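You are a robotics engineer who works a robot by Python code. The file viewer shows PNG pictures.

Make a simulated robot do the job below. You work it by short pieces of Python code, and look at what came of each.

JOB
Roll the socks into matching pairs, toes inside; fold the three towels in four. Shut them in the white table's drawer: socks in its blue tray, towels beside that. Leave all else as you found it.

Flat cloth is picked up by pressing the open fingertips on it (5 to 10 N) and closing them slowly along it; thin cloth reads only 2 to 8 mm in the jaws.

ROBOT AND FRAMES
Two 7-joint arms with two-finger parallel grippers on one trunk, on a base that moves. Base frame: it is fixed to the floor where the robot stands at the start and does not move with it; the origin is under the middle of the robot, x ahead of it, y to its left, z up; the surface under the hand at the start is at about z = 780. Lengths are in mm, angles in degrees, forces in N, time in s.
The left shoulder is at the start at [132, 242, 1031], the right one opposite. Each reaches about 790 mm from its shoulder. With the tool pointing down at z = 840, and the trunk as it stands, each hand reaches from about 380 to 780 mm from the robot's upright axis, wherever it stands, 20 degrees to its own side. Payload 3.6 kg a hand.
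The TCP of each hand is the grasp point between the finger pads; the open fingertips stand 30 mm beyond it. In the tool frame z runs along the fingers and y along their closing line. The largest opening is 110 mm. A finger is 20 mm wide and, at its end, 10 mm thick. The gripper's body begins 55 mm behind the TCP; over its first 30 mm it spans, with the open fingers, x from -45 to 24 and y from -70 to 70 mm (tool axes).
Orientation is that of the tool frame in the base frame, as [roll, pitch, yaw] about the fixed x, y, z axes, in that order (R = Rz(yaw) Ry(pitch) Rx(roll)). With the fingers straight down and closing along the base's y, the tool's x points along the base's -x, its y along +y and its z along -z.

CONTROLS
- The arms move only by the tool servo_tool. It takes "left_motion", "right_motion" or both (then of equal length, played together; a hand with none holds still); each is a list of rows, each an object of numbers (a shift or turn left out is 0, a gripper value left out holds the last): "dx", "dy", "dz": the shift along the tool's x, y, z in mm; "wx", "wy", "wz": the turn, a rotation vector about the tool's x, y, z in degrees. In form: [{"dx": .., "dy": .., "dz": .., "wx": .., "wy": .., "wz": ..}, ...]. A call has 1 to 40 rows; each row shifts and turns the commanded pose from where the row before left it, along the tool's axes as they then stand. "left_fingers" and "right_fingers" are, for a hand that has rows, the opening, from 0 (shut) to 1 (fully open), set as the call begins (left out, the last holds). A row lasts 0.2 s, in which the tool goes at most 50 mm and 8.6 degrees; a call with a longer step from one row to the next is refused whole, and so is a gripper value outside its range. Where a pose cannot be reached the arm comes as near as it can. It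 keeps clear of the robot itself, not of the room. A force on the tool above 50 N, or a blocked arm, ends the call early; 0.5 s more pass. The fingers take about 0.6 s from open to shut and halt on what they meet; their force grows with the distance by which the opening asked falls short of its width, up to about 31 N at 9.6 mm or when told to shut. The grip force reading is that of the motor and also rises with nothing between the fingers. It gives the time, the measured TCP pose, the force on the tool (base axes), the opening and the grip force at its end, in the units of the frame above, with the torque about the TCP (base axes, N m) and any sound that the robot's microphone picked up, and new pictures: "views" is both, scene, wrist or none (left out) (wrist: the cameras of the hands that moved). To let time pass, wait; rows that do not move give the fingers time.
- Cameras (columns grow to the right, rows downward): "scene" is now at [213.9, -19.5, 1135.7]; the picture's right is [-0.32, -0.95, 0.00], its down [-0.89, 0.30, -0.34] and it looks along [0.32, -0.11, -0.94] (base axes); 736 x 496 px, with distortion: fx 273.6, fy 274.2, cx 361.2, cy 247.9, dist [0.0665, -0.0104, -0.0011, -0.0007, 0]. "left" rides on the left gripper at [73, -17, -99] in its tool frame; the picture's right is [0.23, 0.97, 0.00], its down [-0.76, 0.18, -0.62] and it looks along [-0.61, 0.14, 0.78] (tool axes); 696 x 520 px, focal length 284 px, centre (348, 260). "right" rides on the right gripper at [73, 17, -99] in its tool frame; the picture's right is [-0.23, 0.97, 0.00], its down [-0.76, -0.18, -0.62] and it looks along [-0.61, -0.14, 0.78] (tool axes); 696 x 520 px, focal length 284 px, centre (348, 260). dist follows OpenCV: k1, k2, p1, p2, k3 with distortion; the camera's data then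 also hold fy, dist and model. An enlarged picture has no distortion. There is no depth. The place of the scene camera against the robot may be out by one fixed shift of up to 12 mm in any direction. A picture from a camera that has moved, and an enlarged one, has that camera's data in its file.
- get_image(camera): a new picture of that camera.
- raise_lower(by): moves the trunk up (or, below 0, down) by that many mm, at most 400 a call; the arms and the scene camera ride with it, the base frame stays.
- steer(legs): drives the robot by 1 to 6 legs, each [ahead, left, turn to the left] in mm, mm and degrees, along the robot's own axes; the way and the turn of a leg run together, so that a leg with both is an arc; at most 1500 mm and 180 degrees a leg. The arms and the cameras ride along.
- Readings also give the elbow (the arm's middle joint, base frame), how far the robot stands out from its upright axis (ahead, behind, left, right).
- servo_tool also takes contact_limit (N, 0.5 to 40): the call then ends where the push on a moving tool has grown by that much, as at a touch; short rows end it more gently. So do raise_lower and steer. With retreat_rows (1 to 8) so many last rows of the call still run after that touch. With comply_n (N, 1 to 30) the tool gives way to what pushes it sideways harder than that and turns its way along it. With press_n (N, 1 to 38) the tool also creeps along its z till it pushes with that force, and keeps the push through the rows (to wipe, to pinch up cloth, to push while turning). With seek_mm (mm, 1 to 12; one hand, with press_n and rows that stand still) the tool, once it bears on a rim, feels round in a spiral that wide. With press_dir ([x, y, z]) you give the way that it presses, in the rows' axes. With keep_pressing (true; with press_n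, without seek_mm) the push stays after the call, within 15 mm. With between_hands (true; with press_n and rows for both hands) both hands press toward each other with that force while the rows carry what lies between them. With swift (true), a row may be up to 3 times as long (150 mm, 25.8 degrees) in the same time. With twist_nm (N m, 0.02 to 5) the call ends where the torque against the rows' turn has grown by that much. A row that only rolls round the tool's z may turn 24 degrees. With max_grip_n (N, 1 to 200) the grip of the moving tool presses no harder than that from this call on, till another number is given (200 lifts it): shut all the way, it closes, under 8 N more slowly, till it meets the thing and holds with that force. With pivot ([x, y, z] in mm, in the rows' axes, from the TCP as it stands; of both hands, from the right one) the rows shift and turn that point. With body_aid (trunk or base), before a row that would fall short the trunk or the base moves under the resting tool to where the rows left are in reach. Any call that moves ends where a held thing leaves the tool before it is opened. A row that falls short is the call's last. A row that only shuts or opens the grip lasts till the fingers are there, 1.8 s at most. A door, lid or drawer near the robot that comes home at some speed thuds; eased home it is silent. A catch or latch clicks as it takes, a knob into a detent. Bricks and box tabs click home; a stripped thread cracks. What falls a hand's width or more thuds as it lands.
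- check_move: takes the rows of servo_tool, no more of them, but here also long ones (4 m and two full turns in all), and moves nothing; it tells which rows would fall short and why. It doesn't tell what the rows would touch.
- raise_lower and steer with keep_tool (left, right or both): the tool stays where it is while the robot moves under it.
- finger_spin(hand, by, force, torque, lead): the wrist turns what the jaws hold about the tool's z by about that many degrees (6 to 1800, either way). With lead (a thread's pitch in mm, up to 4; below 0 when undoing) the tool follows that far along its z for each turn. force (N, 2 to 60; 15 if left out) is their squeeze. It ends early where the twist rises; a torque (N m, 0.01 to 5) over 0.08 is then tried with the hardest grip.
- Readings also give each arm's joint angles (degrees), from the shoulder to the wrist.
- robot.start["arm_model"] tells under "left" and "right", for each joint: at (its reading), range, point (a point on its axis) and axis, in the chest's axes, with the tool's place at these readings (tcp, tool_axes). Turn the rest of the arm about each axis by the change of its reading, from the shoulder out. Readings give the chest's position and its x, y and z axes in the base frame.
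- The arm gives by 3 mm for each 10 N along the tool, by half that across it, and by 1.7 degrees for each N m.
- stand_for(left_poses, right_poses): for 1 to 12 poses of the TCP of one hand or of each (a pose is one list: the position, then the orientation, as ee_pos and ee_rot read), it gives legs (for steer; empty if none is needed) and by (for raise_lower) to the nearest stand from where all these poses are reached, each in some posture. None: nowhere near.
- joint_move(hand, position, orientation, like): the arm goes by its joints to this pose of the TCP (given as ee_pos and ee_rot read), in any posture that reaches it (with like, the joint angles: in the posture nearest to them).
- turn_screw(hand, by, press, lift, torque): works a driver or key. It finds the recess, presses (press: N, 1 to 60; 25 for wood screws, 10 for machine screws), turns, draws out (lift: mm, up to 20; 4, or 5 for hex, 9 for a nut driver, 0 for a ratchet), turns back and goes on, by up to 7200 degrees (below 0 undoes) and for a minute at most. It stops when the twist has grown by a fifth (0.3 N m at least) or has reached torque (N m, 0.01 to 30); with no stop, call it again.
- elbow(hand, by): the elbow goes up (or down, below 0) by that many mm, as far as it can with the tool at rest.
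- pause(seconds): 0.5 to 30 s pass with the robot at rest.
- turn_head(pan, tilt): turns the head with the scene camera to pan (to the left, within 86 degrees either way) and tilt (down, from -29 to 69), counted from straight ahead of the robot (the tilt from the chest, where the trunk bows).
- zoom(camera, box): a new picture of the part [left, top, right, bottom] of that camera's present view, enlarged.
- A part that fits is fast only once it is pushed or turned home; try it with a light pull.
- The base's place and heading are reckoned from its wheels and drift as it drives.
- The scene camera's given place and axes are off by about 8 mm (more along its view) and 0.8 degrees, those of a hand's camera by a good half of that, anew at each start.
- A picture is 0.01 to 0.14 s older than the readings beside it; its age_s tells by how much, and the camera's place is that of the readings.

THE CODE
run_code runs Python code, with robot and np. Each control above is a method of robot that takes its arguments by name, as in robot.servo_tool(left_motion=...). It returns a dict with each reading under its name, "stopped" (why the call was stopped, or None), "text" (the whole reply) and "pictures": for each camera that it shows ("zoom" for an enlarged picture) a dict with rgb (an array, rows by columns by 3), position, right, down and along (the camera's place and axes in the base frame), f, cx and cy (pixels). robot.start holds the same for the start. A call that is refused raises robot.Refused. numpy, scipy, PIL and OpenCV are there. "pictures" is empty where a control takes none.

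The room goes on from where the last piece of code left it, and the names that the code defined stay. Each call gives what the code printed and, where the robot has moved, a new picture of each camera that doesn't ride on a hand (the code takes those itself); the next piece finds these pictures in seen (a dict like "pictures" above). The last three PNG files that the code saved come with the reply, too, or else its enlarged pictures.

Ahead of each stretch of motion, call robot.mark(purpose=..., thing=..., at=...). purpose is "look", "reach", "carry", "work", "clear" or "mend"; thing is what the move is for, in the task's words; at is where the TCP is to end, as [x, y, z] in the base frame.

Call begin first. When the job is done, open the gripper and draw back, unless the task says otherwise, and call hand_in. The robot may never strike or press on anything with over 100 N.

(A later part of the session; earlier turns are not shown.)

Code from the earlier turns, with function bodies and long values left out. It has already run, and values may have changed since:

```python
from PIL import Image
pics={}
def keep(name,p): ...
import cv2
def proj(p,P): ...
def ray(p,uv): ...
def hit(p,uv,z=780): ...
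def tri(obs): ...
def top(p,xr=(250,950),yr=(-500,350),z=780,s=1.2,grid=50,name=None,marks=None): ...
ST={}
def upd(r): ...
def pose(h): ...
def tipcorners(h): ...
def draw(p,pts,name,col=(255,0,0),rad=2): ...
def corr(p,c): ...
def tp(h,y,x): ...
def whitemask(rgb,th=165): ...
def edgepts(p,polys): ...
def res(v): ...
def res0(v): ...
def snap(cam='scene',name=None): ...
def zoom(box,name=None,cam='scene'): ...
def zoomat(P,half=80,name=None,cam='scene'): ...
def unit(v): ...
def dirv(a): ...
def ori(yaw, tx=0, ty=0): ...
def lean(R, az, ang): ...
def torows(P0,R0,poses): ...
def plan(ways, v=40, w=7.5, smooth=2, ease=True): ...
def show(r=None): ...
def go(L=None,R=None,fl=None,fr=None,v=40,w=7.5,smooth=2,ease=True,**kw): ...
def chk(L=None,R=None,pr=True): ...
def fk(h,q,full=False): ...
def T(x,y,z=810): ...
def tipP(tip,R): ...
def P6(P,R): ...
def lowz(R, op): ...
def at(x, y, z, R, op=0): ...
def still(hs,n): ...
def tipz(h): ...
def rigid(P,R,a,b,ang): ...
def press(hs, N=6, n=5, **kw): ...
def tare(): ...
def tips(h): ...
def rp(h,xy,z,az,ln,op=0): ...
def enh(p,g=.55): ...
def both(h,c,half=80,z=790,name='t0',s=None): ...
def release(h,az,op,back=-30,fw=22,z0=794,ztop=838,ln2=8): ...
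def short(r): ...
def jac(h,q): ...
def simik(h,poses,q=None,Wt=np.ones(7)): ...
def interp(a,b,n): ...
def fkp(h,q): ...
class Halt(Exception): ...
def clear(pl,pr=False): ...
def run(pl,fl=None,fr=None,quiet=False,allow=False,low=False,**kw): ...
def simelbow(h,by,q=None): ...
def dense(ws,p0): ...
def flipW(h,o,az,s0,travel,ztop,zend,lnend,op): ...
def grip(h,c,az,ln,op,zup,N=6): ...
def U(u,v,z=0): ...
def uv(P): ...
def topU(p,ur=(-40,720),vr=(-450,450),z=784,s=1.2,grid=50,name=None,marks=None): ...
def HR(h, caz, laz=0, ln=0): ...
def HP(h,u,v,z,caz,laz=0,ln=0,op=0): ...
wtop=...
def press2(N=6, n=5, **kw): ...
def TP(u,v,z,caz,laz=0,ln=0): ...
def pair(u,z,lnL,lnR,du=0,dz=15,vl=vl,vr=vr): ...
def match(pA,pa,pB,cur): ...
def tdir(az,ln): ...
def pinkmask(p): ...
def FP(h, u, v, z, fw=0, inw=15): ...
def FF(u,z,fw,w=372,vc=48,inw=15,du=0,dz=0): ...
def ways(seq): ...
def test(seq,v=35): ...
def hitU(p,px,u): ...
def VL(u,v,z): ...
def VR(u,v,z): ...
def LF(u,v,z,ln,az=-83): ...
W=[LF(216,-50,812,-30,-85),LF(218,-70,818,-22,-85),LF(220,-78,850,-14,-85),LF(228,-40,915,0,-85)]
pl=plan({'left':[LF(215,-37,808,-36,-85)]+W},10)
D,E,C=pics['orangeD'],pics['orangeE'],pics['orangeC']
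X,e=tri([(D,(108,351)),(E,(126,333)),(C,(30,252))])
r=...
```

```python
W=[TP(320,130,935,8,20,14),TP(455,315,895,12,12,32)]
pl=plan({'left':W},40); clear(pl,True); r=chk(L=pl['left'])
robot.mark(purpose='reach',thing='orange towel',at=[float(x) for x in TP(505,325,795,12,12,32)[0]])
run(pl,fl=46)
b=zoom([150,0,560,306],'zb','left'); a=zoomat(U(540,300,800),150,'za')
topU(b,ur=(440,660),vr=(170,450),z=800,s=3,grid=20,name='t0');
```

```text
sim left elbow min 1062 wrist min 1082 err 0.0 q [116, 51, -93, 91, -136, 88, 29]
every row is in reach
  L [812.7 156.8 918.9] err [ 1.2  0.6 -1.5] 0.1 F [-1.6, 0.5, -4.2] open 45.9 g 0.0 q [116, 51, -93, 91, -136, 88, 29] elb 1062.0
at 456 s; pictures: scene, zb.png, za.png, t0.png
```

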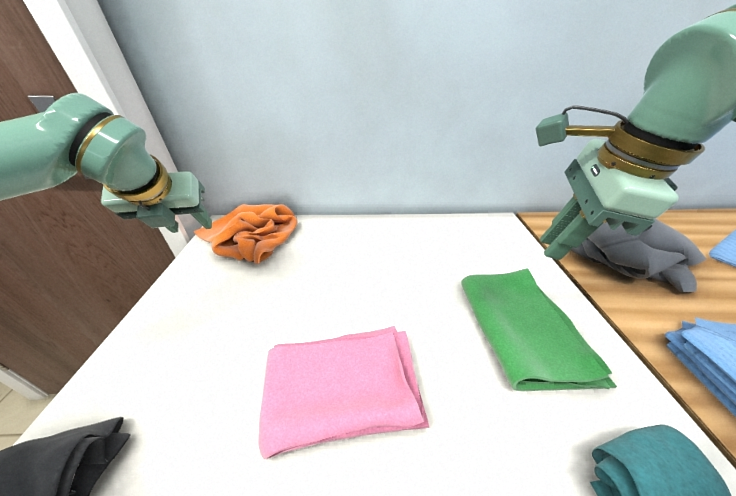

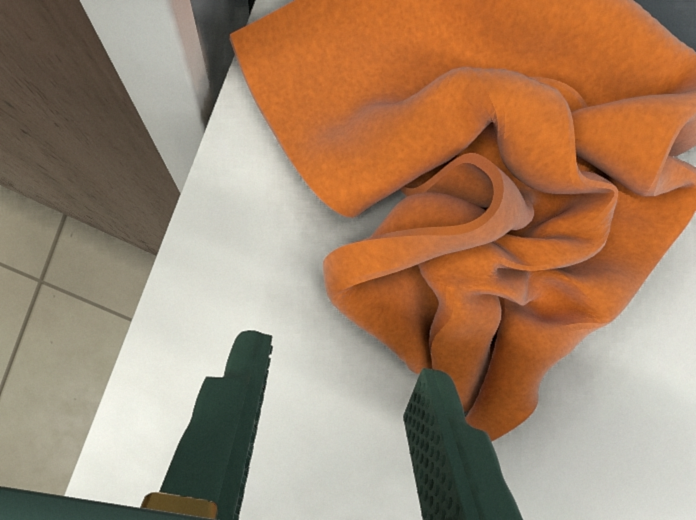

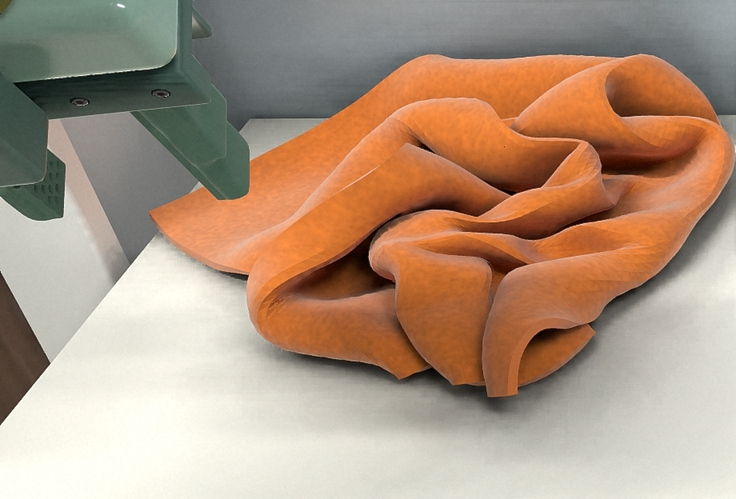

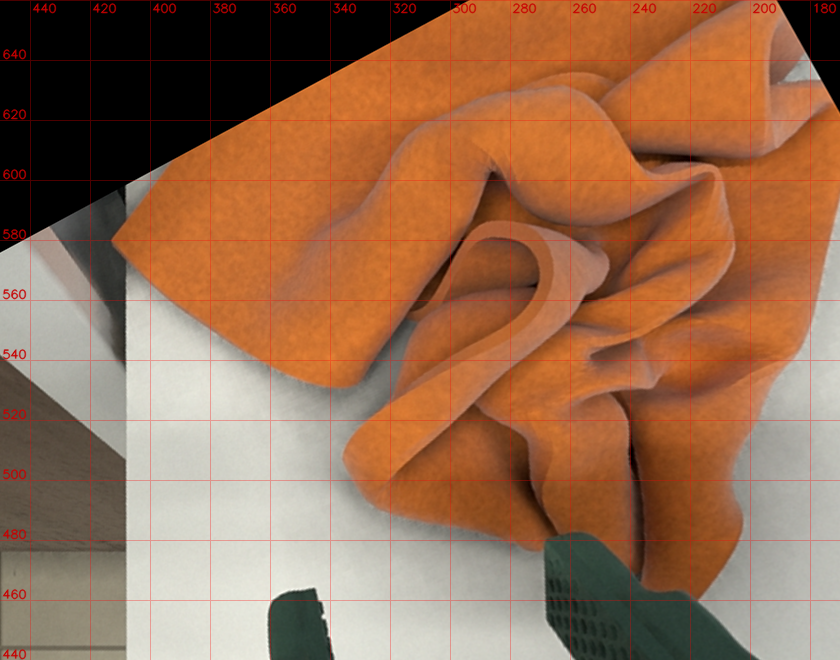

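```python
tare()
A=HP('left',571,366,790,12,12,40,10); B=HP('left',400,322,787,12,12,40,10)
W=[HP('left',545,358,858,12,12,38,10),HP('left',570,366,815,12,12,40,10),A]
pl=plan({'left':W+[B]},30); clear(pl,True); r=chk(L=pl['left'])
if 'every row' in r['text']:
    robot.mark(purpose='reach',thing='orange towel',at=[float(x) for x in A[0]])
    go(L=W,fl=10,v=[32,22,12])
    b=zoom([150,60,560,366],'zb','left')
```

```text
sim left elbow min 999 wrist min 962 err 0.0 q [101, 62, -95, 111, -157, 78, 52]
every row is in reach
  L [931.2 186.8 819.4] err [ 0.4 -0.8 -0. ] 0.1 F [-1.7, 0.3, -4.1] open 9.4 g 0.1 q [100, 37, -87, 54, -134, 60, 23] elb 994.9
at 458 s; pictures: scene, zb.png
```

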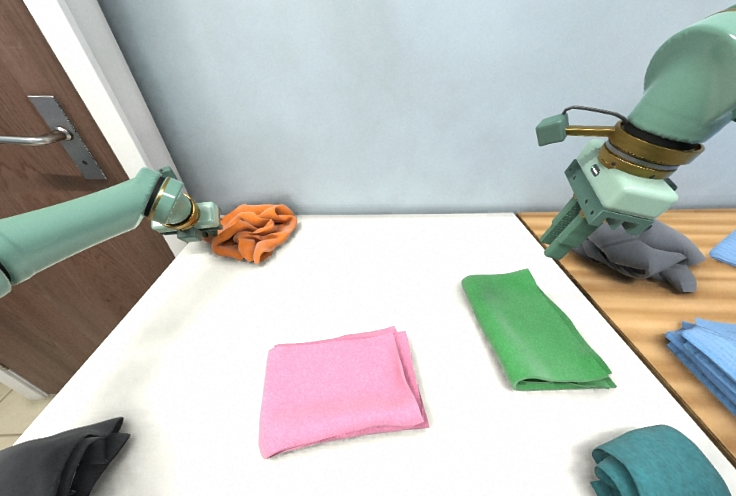

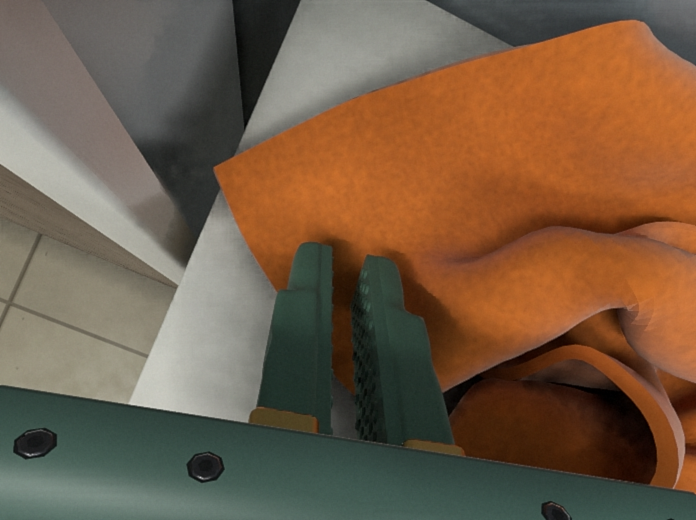

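```python
tare(); P,R=pose('left'); dn=[float(x) for x in R.inv().apply([0,0,-1])]
robot.mark(purpose='work',thing='orange towel',at=[float(x) for x in B[0]])
run(still(['left'],4),press_n=1.5,press_dir=dn); print(tipz('left'))
P,R=pose('left'); Bp=B[0].copy(); Bp[2]=P[2]
run(plan({'left':[(Bp,R)]},16),press_n=1.5,press_dir=dn); print(tipz('left'))
b=snap('left','pk_l')
```

```text
L [930.8 186.7 815. ] err [-0.4 -0.1 -4.4] 0.4 F [-0.2, 1.2, 2.1] open 9.4 g 0.1 q [99, 37, -87, 54, -135, 59, 24] elb 992.1
785.6726517632667
  L [754.9 172.2 815.2] err [-0.1  0.3  0.2] 0.4 F [0.3, 0.2, 2.2] open 9.4 g 0.0 q [98, 62, -91, 112, -160, 78, 51] elb 1001.0
785.9559422905463
at 462 s; pictures: scene, pk_l.png
```

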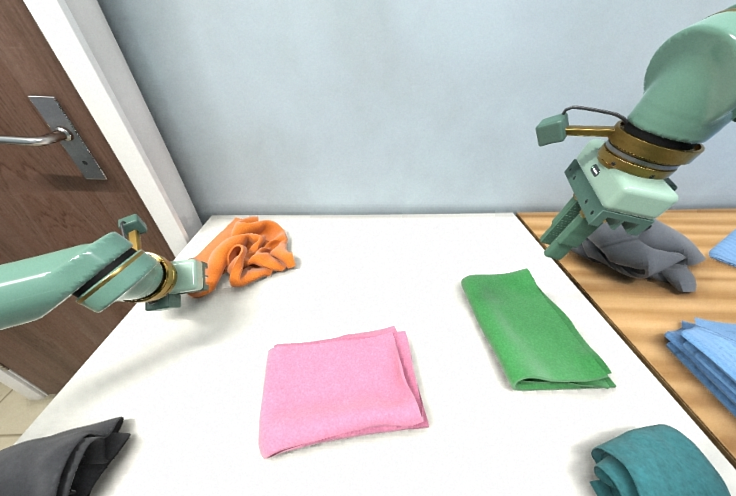

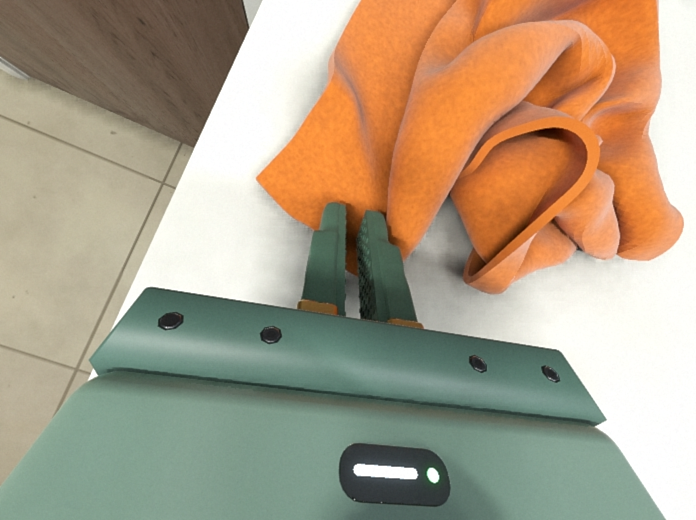

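```python
z_=zoom([220,60,420,290],'zb','left'); topU(z_,ur=(340,480),vr=(280,420),z=786,s=5,grid=20,name='t0')
print([np.round(uv(hit(b,px,786)),1) for px in [(257,180),(275,202),(310,228),(280,152),(300,125),(328,80)]])
```

```text
[array([399.8, 377.1, 786. ]), array([392.9, 364.2, 786. ]), array([387.4, 342. , 786. ]), array([418.7, 372.1, 786. ]), array([436.9, 368.2, 786. ]), array([467. , 364.1, 786. ])]
at 462 s; pictures: zb.png, t0.png
```

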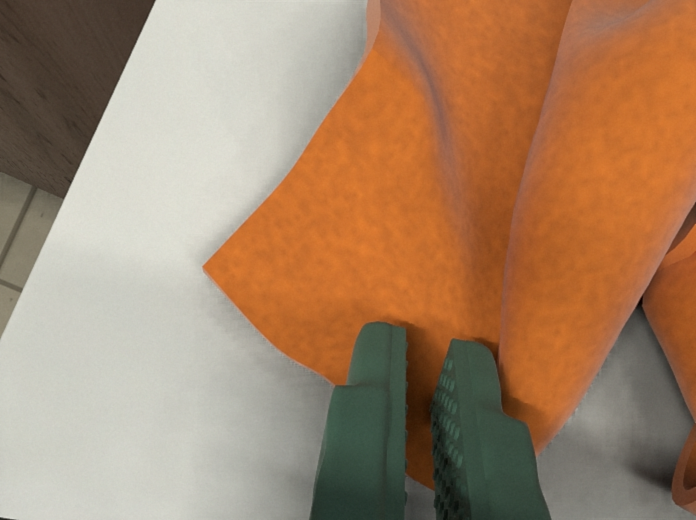

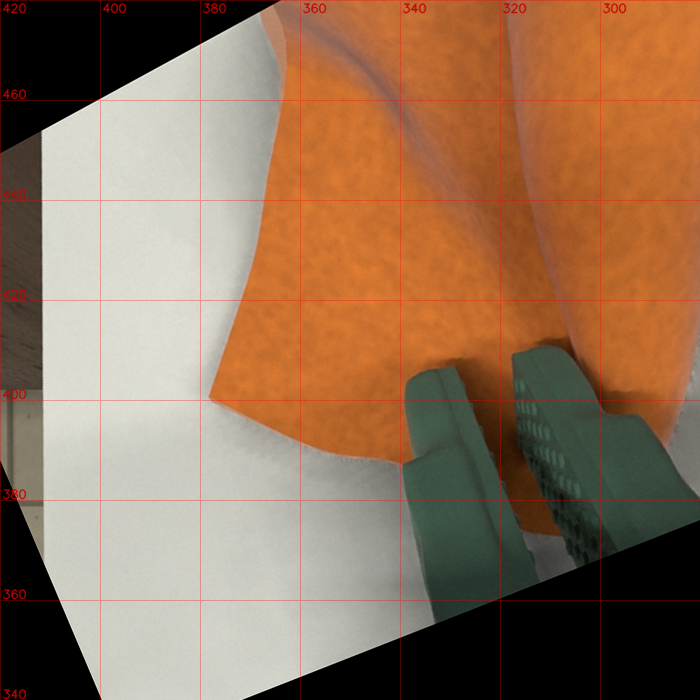

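```python
c=(411,359)
W=[HP('left',400,325,815,5,12,36,44),HP('left',408,350,838,-60,0,16,44),HP('left',c[0],c[1],822,-110,-20,4,44),HP('left',*c,789,-110,-20,4,44)]
pl=plan({'left':W},[20,30,30,16],w=8.4); print(len(pl['left'])); clear(pl,True); r=chk(L=pl['left'])
if 'every row' in r['text']:
    robot.mark(purpose='reach',thing='orange towel',at=[float(x) for x in W[-1][0]])
    run(pl,fl=44)
    Image.fromarray(wtop('left',(410,350),60,786)).save('t0.png')
```

```text
19
  sim left elbow min 1007 wrist min 972 err 0.0 q [115, 46, -107, 69, -108, 92, -116]
every row is in reach
  L [788.4 209.1 818.2] err [-0.8  0.6 -3. ] 0.8 F [-0.5, 1.3, -2.4] open 44.3 g 0.1 q [114, 47, -105, 68, -110, 94, -118] elb 1046.9
at 466 s; pictures: scene, t0.png
```

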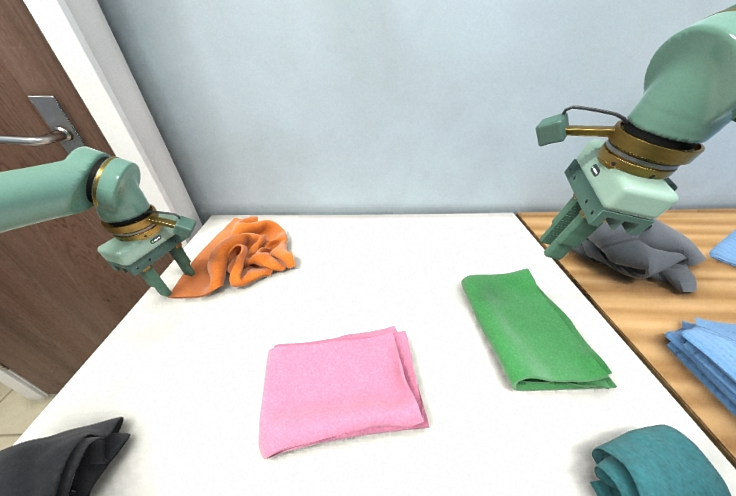

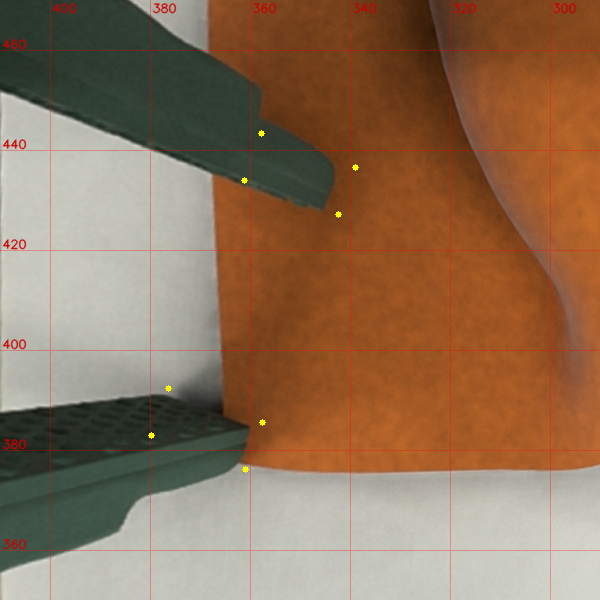

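```python
c=(394,349)
go(L=[HP('left',409,358,798,-107,-17,4,44),HP('left',396,350,798,-92,-2,4,44),HP('left',*c,790,-90,0,4,44)],v=[10,14,8],w=8)
Image.fromarray(wtop('left',(400,350),60,786)).save('t0.png')
```

```text
L [770.8 200.1 821.4] err [ 0.2 -0.6 -0.8] 0.2 F [-1.3, 1.4, -3.9] open 44.5 g 0.0 q [115, 49, -105, 77, -113, 93, -91] elb 1051.9
at 468 s; pictures: scene, t0.png
```

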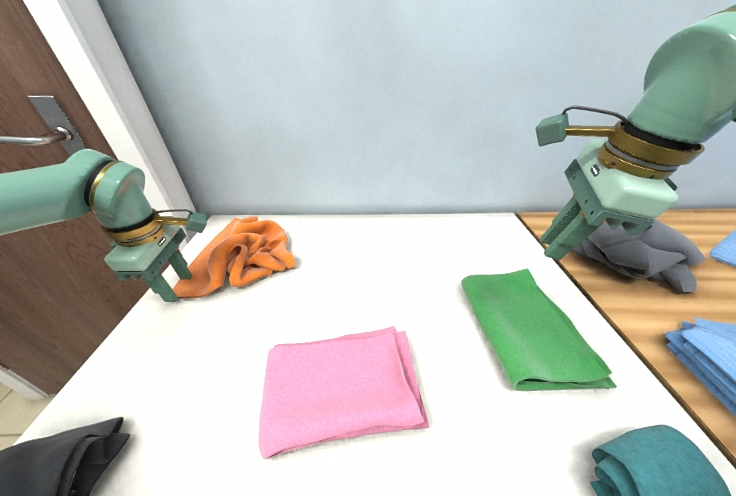

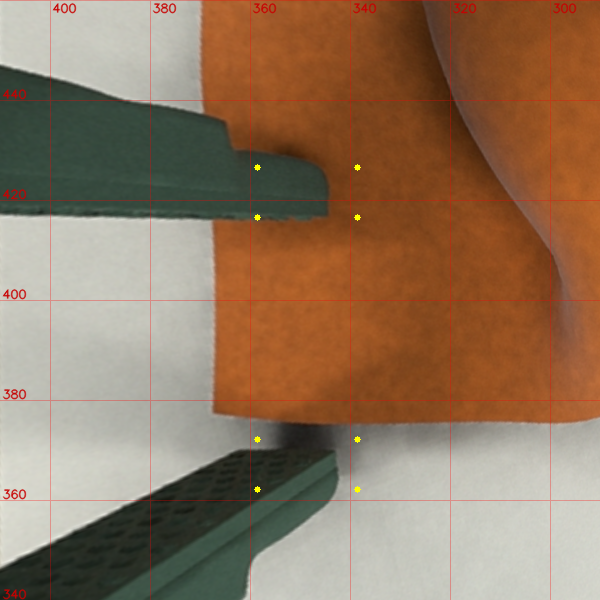

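```python
tare()
go(L=[HP('left',394,353,787,-90,0,4,44)],v=8,quiet=True)
press(['left'],7,n=4); press(['left'],7,n=4,fl=0,max_grip_n=25)
b=zoom([230,100,490,294],'zb','left')
```

```text
L [772.1 205.2 815.1] err [ 1.  -1.1 -4.1] 0.2 F [-1.0, 2.4, 5.7] open 44.2 g 0.1 q [114, 50, -105, 76, -112, 92, -92] elb 1048.2
  L [772.2 204.4 815.7] err [ 0.1 -0.8  0.6] 0.3 F [-0.2, 0.6, 2.5] open 4.5 g 30.9 q [114, 50, -105, 76, -113, 92, -91] elb 1047.9
at 472 s; pictures: scene, zb.png
```

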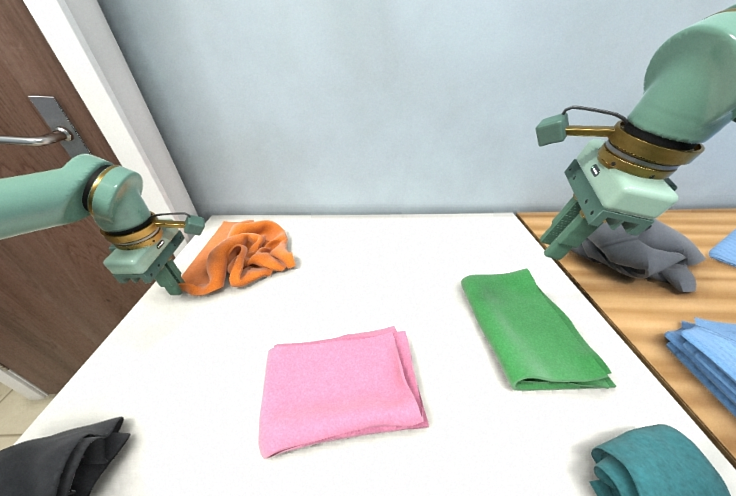

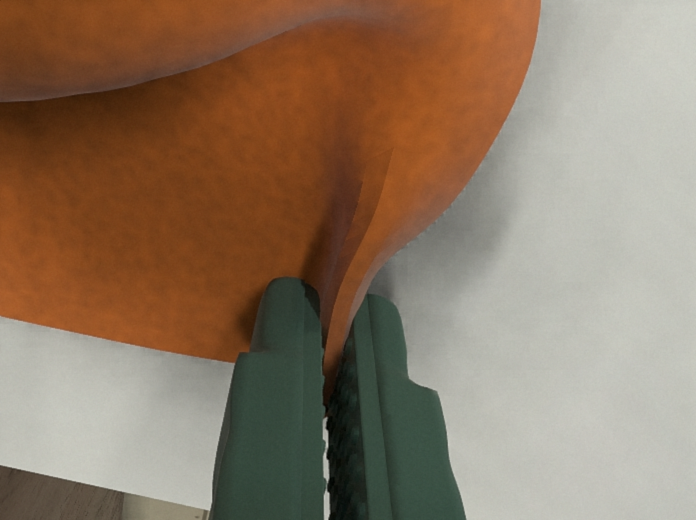

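```python
WL=[TP(392,345,880,-92,0,4),TP(370,300,1060,-115,-30,16),TP(320,200,1230,-150,-60,30),TP(285,120,1288,-170,-80,36),TP(268,46,1285,-180,-90,38)]
R0=pose('right')
WR=[R0,TP(320,-260,940,77,50,18),TP(295,-230,960,82,70,34),TP(270,-195,975,87,85,48),TP(250,-165,985,90,90,58)]
pl=plan({'left':WL,'right':WR},[26,40,40,26,16],w=7.5); print(len(pl['left'])); clear(pl,True); r=chk(L=pl['left'],R=pl['right'])
if 'every row' in r['text']:
    robot.mark(purpose='work',thing='orange towel',at=[float(x) for x in WL[-1][0]])
    run(pl,fr=38)
    upd(robot.pause(seconds=3.0))
    b=snap('left','pk_l'); c=snap('right','pk_r')
```

```text
23
  sim left elbow min 1054 wrist min 1018 err 3.5 q [152, 17, -80, 46, -90, 132, -172]
  sim right elbow min 996 wrist min 1102 err 0.0 q [89, 64, -53, 112, -74, 81, -68]
left hand would fall short: row 18 (row 18: joint 7 at its end (1 is at the shoulder); short by 4.0 mm and 1.0 degrees; another posture of the arm reaches the last pose; with body_aid the robot looks for a place from which the rows are in reach)
at 472 s; pictures: scene
```

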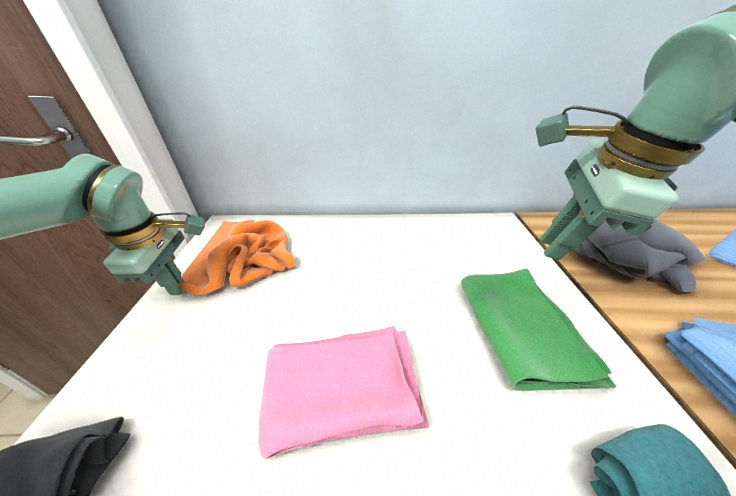

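```python
WL=[TP(392,345,880,-92,0,4),TP(365,300,1060,-112,-30,16),TP(310,200,1230,-142,-55,32),TP(278,120,1285,-158,-76,38),TP(265,46,1280,-168,-86,39)]
pl=plan({'left':WL,'right':WR},[26,40,40,26,16],w=7.5); print(len(pl['left'])); clear(pl,True); r=chk(L=pl['left'],R=pl['right'])
if 'every row' in r['text']:
    robot.mark(purpose='work',thing='orange towel',at=[float(x) for x in WL[-1][0]])
    run(pl,fr=38)
    upd(robot.pause(seconds=3.0))
    b=snap('left','pk_l'); c=snap('right','pk_r')
```

```text
23
  sim left elbow min 1054 wrist min 1018 err 0.0 q [153, 21, -82, 54, -83, 123, -153]
  sim right elbow min 996 wrist min 1102 err 0.0 q [89, 64, -53, 112, -74, 81, -68]
every row is in reach
  L [ 600.8  -60.2 1302.1] err [ 2.7 -1.3 -1.2] 0.6 F [0.2, -1.5, -1.0] open 4.3 g 31.3 q [152, 20, -80, 53, -84, 124, -153] elb 1246.0
  R [ 543.7 -308.4 1001. ] err [0.4 0.2 0.1] 0.3 F [1.0, 0.8, 0.4] open 37.8 g 0.1 q [88, 64, -52, 113, -74, 81, -68] elb 994.9
at 480 s; pictures: scene, pk_l.png, pk_r.png
```

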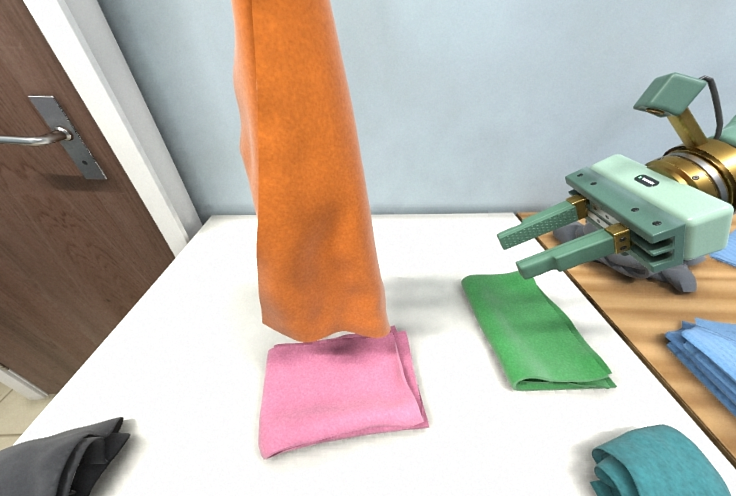

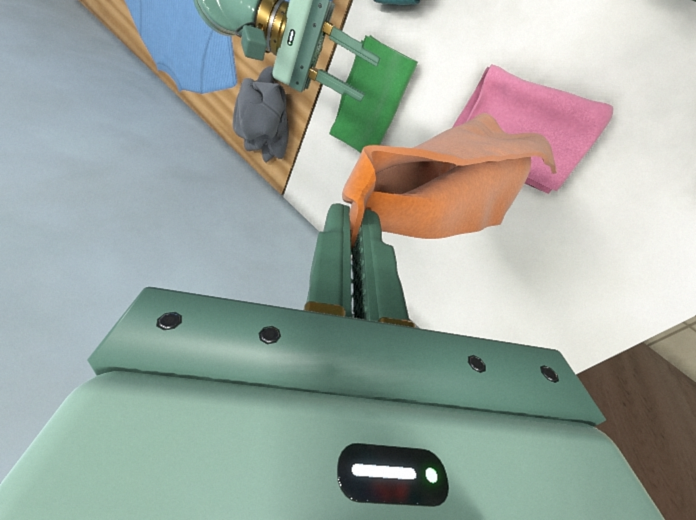

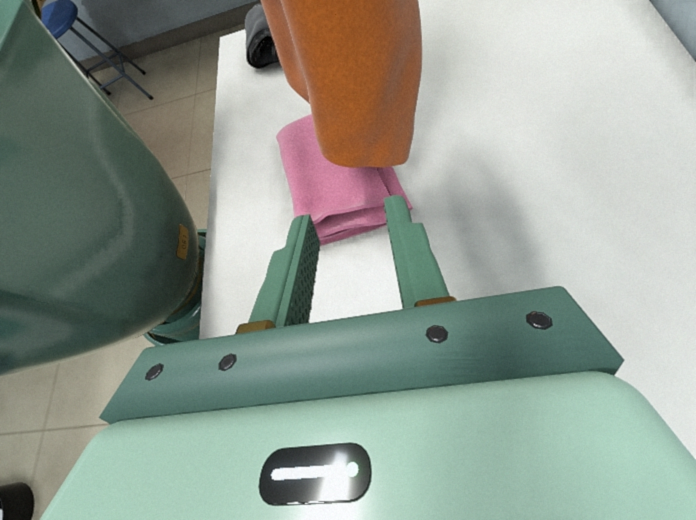

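```python
a=zoom([220,230,420,365],'za','scene'); b=zoom([430,90,600,217],'zb','left'); p=snap('scene')
X,e=tri([(p,(262,323)),(pics['pk_l'],(555,173))]); print(uv(X),e,uv(tips('left')))
def rotpath(a0,n,u1,v1,z1=1280,ln1=41): return [TP(265+(u1-265)*k/n,46+(v1-46)*k/n,z1,-168+a0*k/n,-86+a0*k/n,39+(ln1-39)*k/n) for k in range(1,n+1)]
for a0,u1,v1 in [(120,335,85),(135,320,100),(150,300,120)]:
    pl=plan({'left':rotpath(a0,6,u1,v1)},20,w=7.5); print(len(pl['left'])); clear(pl,True); r=chk(L=pl['left'])
```

```text
[220.01685705 111.86056574 910.85431321] [array([ 0.7, -0.3]), array([ 0.8, -0. ])] [ 267.8090387    46.02778922 1278.86413284]
18
  sim left elbow min 1245 wrist min 1446 err 0.0 q [169, -4, -114, 45, -120, 134, -63]
every row is in reach
20
  sim left elbow min 1245 wrist min 1446 err 0.0 q [169, -9, -121, 37, -130, 150, -69]
every row is in reach
22
  sim left elbow min 1245 wrist min 1445 err 3.6 q [170, -17, -145, 29, -125, 164, -80]
left hand would fall short: row 21 (row 21: joint 1, 6 at its end (1 is at the shoulder); short by 3.0 mm and 7.0 degrees; the last pose is in reach with the trunk moved by 100.0 mm; with body_aid the robot looks for a place from which the rows are in reach)
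at 484 s; pictures: scene, za.png, zb.png
```

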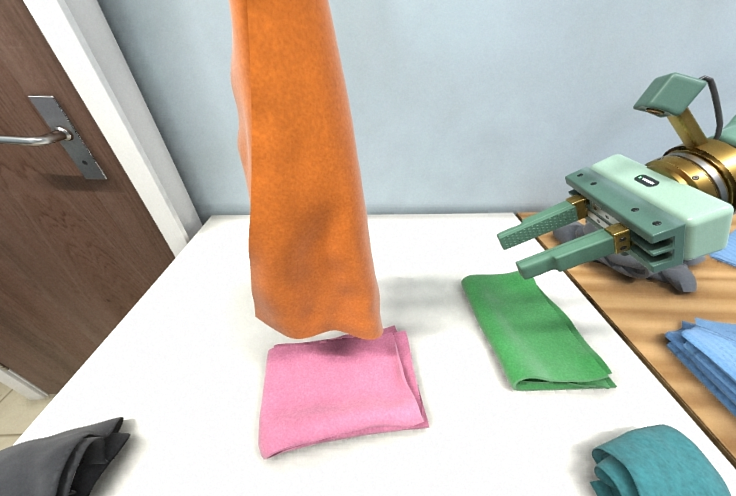

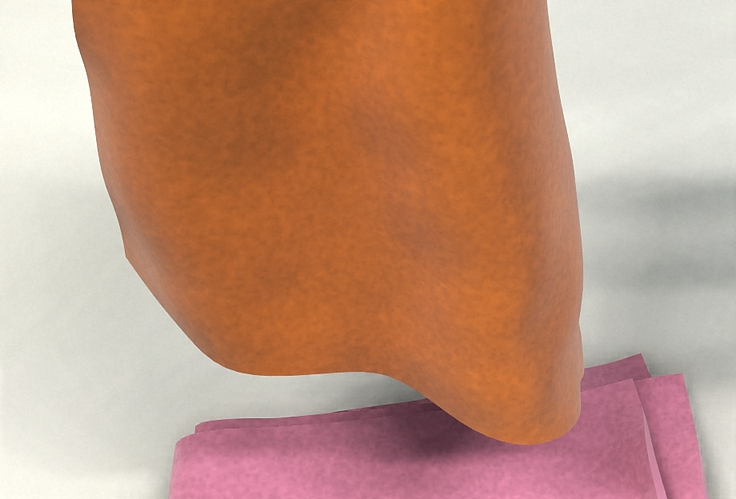

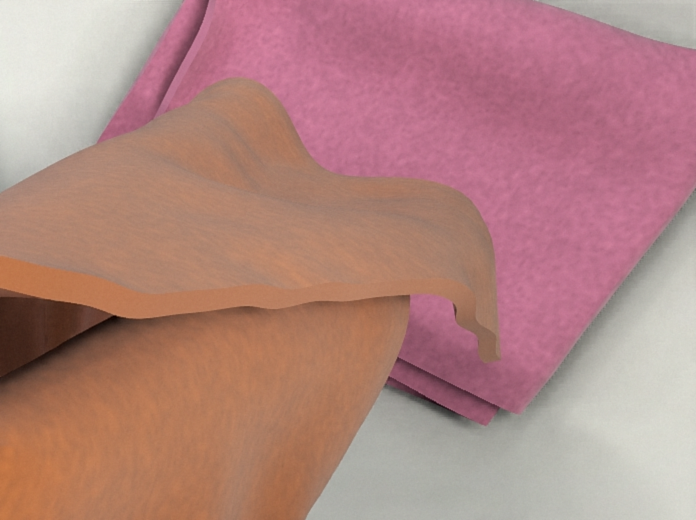

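```python
WL=rotpath(135,6,320,100)
robot.mark(purpose='work',thing='orange towel',at=[float(x) for x in WL[-1][0]])
go(L=WL,v=20,w=7.5)
upd(robot.pause(seconds=3.0))
b=snap('left','pk_l'); c=snap('right','pk_r')
```

```text
L [ 644.1  -46.7 1302.5] err [-0.1 -0.8 -0.1] 0.6 F [-2.4, 1.5, -5.4] open 4.2 g 31.1 q [169, -9, -121, 37, -132, 151, -70] elb 1289.1
at 493 s; pictures: scene, pk_l.png, pk_r.png
```

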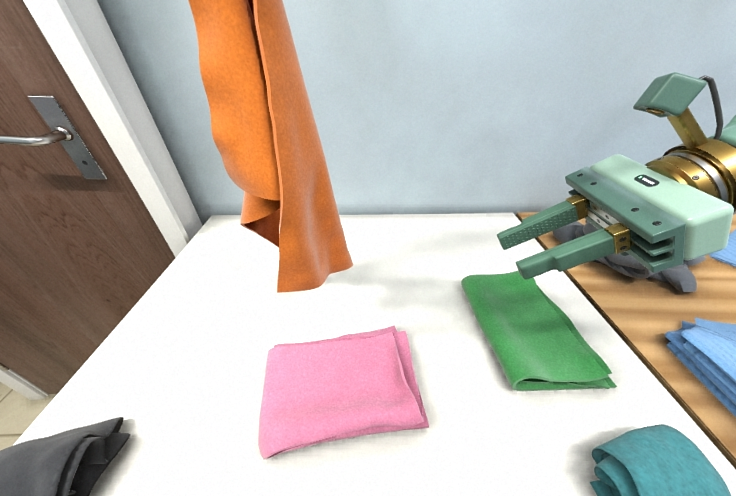

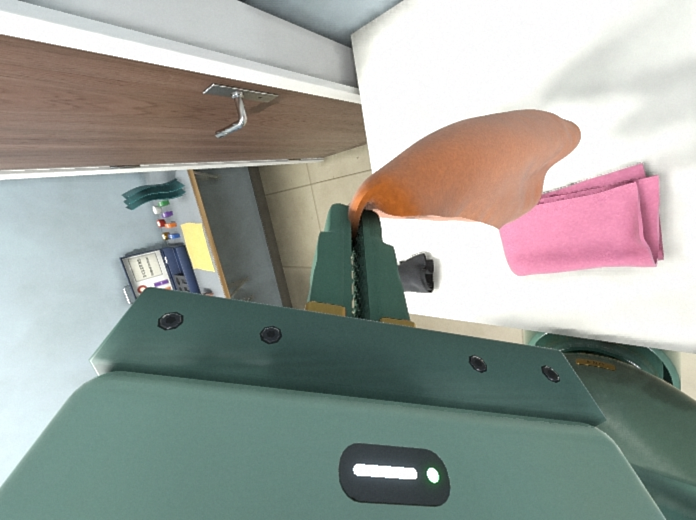

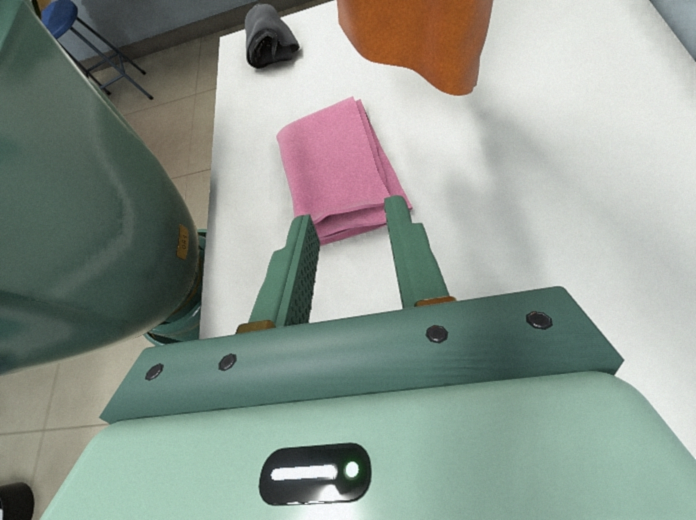

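```python
def ormask(p):
    hsv=cv2.cvtColor(p['rgb'],cv2.COLOR_RGB2HSV).astype(int)
    return (hsv[...,0]>5)&(hsv[...,0]<18)&(hsv[...,1]>140)
ims=[]
for i in range(4):
    upd(robot.pause(seconds=0.8)); p=snap('scene'); ims.append(p['rgb'][0:320,170:400])
Image.fromarray(np.hstack(ims)).save('t0.png')
a=zoom([220,200,400,322],'za','scene'); b=zoom([340,90,600,284],'zb','left')
```

```text
at 500 s; pictures: scene, t0.png, za.png, zb.png
```

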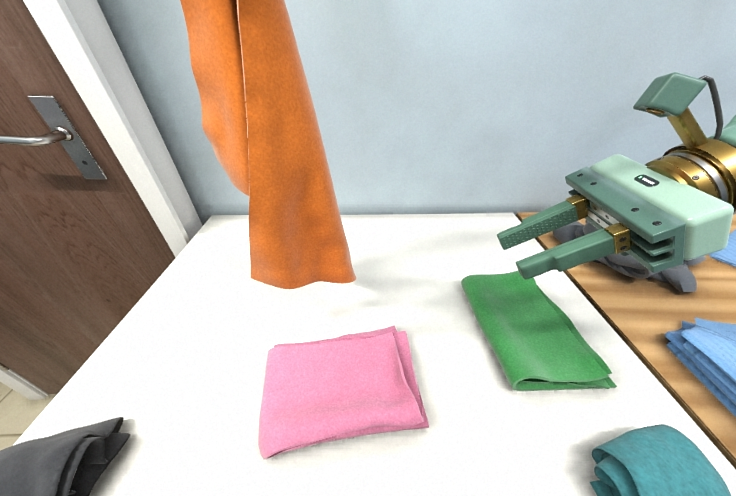

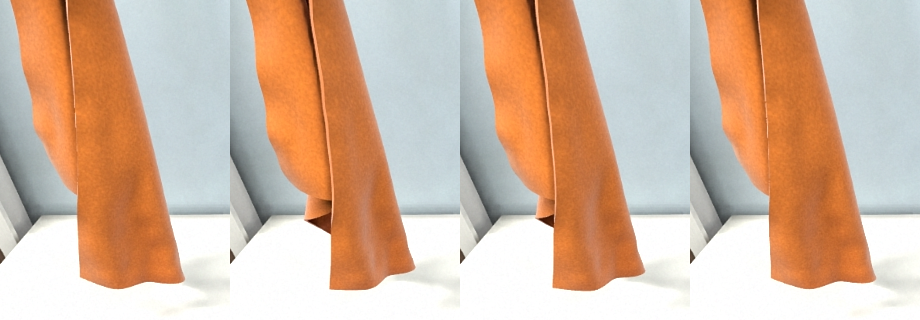

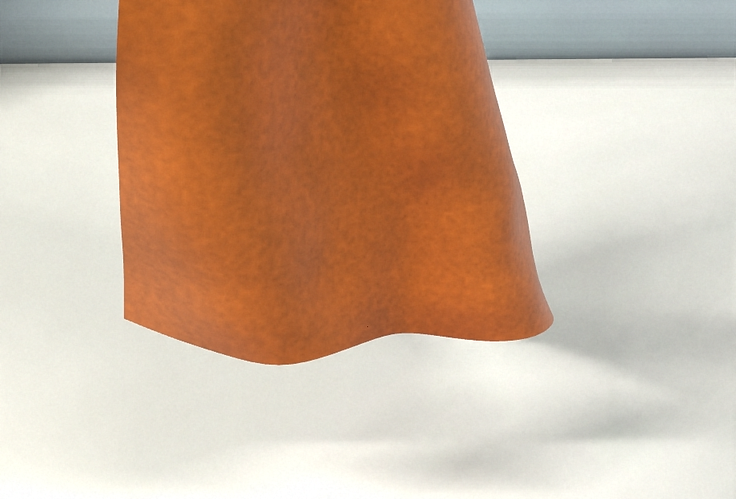

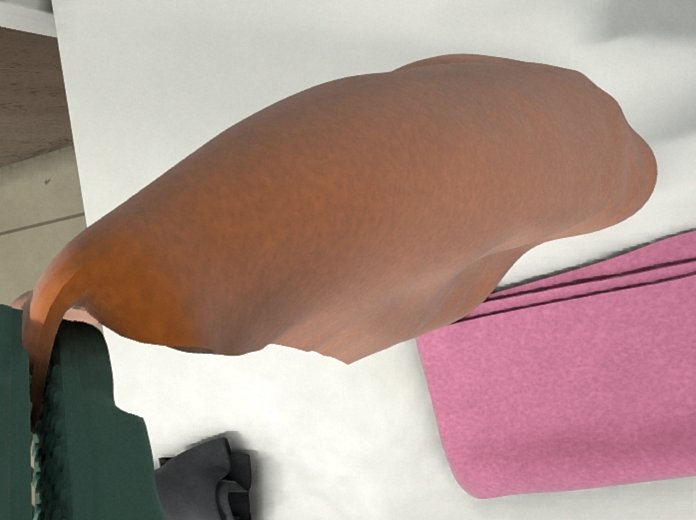

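```python
n=6
for cz,lz in [(70,-10),(70,20)]:
    WL=[TP(320+(335-320)*k/n,100+(35-100)*k/n,1280,-33+(cz+33)*k/n,49+(lz-49)*k/n,40) for k in range(1,n+1)]
    pl=plan({'left':WL},20,w=5); print(len(pl['left'])); clear(pl,True); r=chk(L=pl['left'])
```

```text
26
  sim left elbow min 1239 wrist min 1446 err 0.0 q [147, 7, -61, 61, -157, 142, 69]
every row is in reach
24
  sim left elbow min 1269 wrist min 1446 err 0.0 q [158, -4, -81, 44, -157, 148, 52]
every row is in reach
at 500 s; pictures: scene
```

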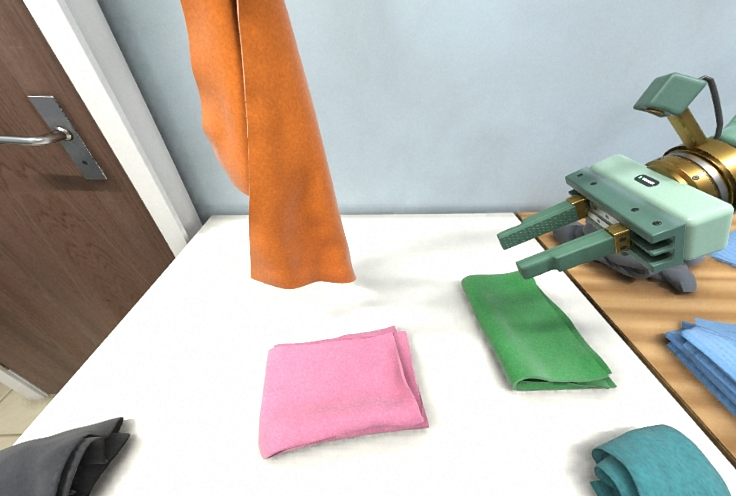

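```python
cz,lz=70,10
WL=[TP(320+(335-320)*k/n,100+(40-100)*k/n,1280,-33+(cz+33)*k/n,49+(lz-49)*k/n,40) for k in range(1,n+1)]
robot.mark(purpose='work',thing='orange towel',at=[float(x) for x in WL[-1][0]])
go(L=WL,v=20,w=6)
ims=[]
for i in range(4):
    upd(robot.pause(seconds=0.8)); p=snap('scene'); ims.append(p['rgb'][0:340,220:450])
Image.fromarray(np.hstack(ims)).save('t0.png')
b=snap('left','pk_l'); c=snap('right','pk_r')
```

```text
L [ 644.5  -94.7 1303.6] err [-0.7  0.5  0.6] 0.6 F [-0.8, 0.3, -3.9] open 4.3 g 31.0 q [157, 3, -80, 54, -146, 139, 66] elb 1271.0
at 509 s; pictures: scene, t0.png, pk_l.png, pk_r.png
```

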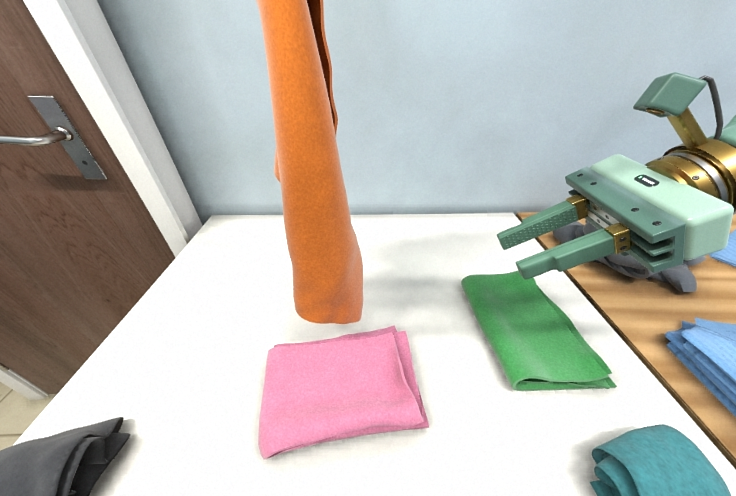

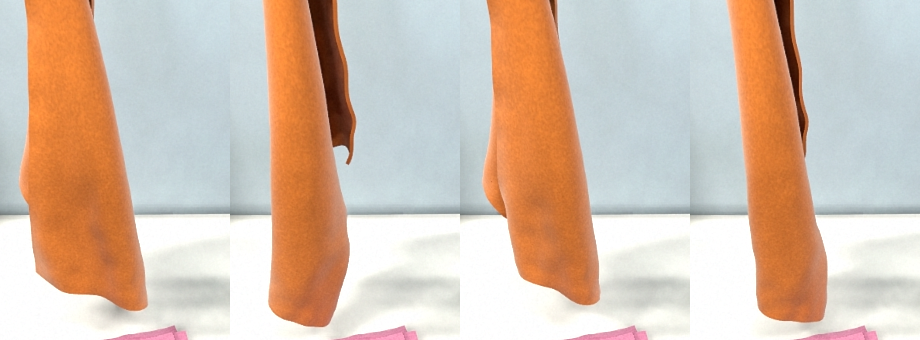

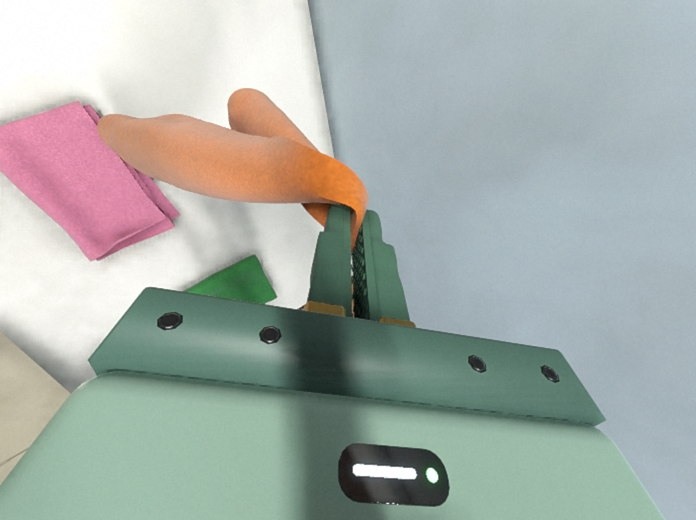

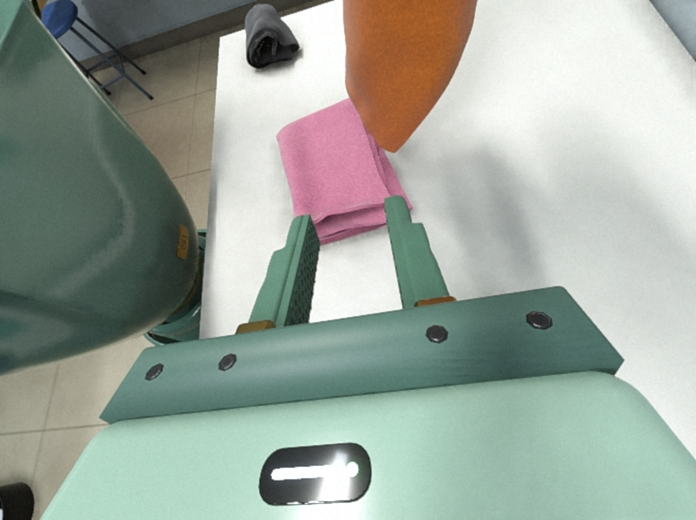

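```python
upd(robot.pause(seconds=10))
ims=[]
for i in range(4):
    upd(robot.pause(seconds=0.5)); p=snap('scene'); ims.append(p['rgb'][0:340,220:450])
Image.fromarray(np.hstack(ims)).save('t0.png')
b=zoom([60,60,400,314],'zb','left'); c=zoom([280,0,540,194],'zc','right')
```

```text
at 524 s; pictures: scene, t0.png, zb.png, zc.png
```

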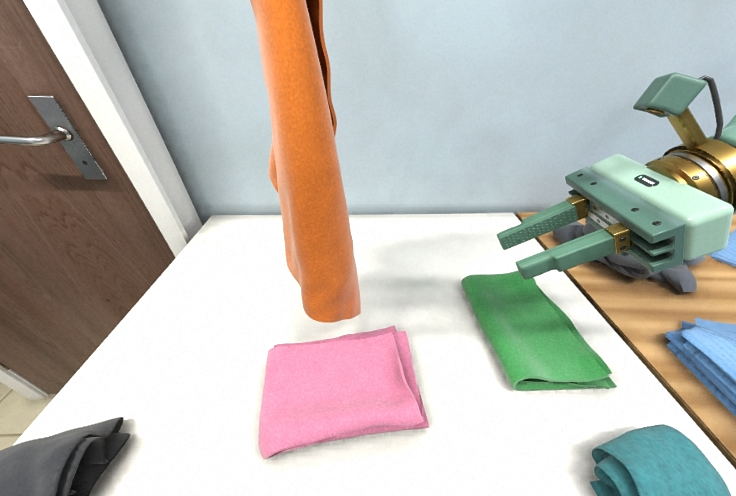

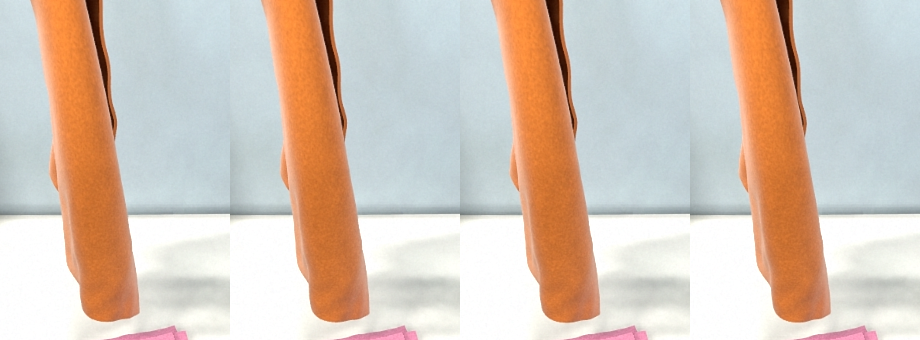

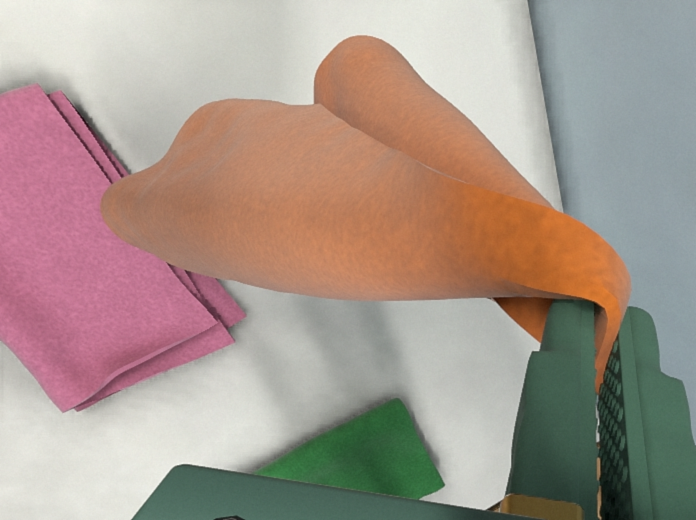

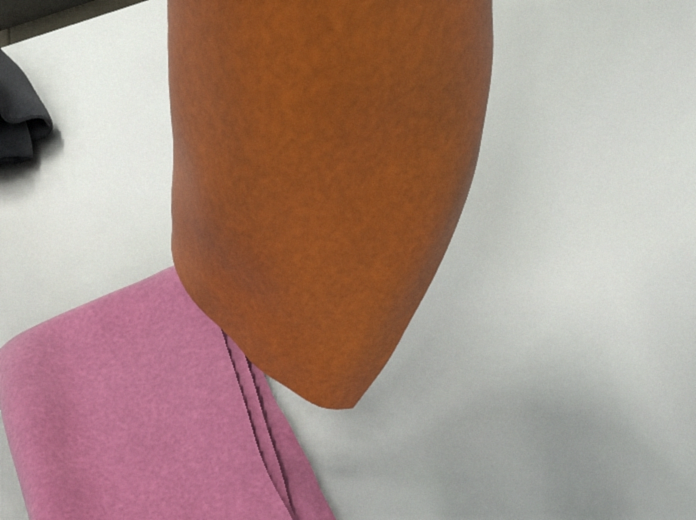

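```python
W=[TP(325,-95,1050,58,58,72)]
robot.mark(purpose='reach',thing='orange towel',at=[float(x) for x in TP(395,15,1030,58,58,72)[0]])
go(R=W,v=30)
a=zoom([250,40,410,220],'za','scene'); c=snap('right','pk_r')
```

```text
R [ 614.6 -247.9 1058.8] err [ 0.7  0.1 -0.5] 0.3 F [1.1, 1.1, 0.7] open 37.8 g 0.0 q [94, 56, -54, 123, -107, 50, -4] elb 999.1
at 526 s; pictures: scene, za.png, pk_r.png
```

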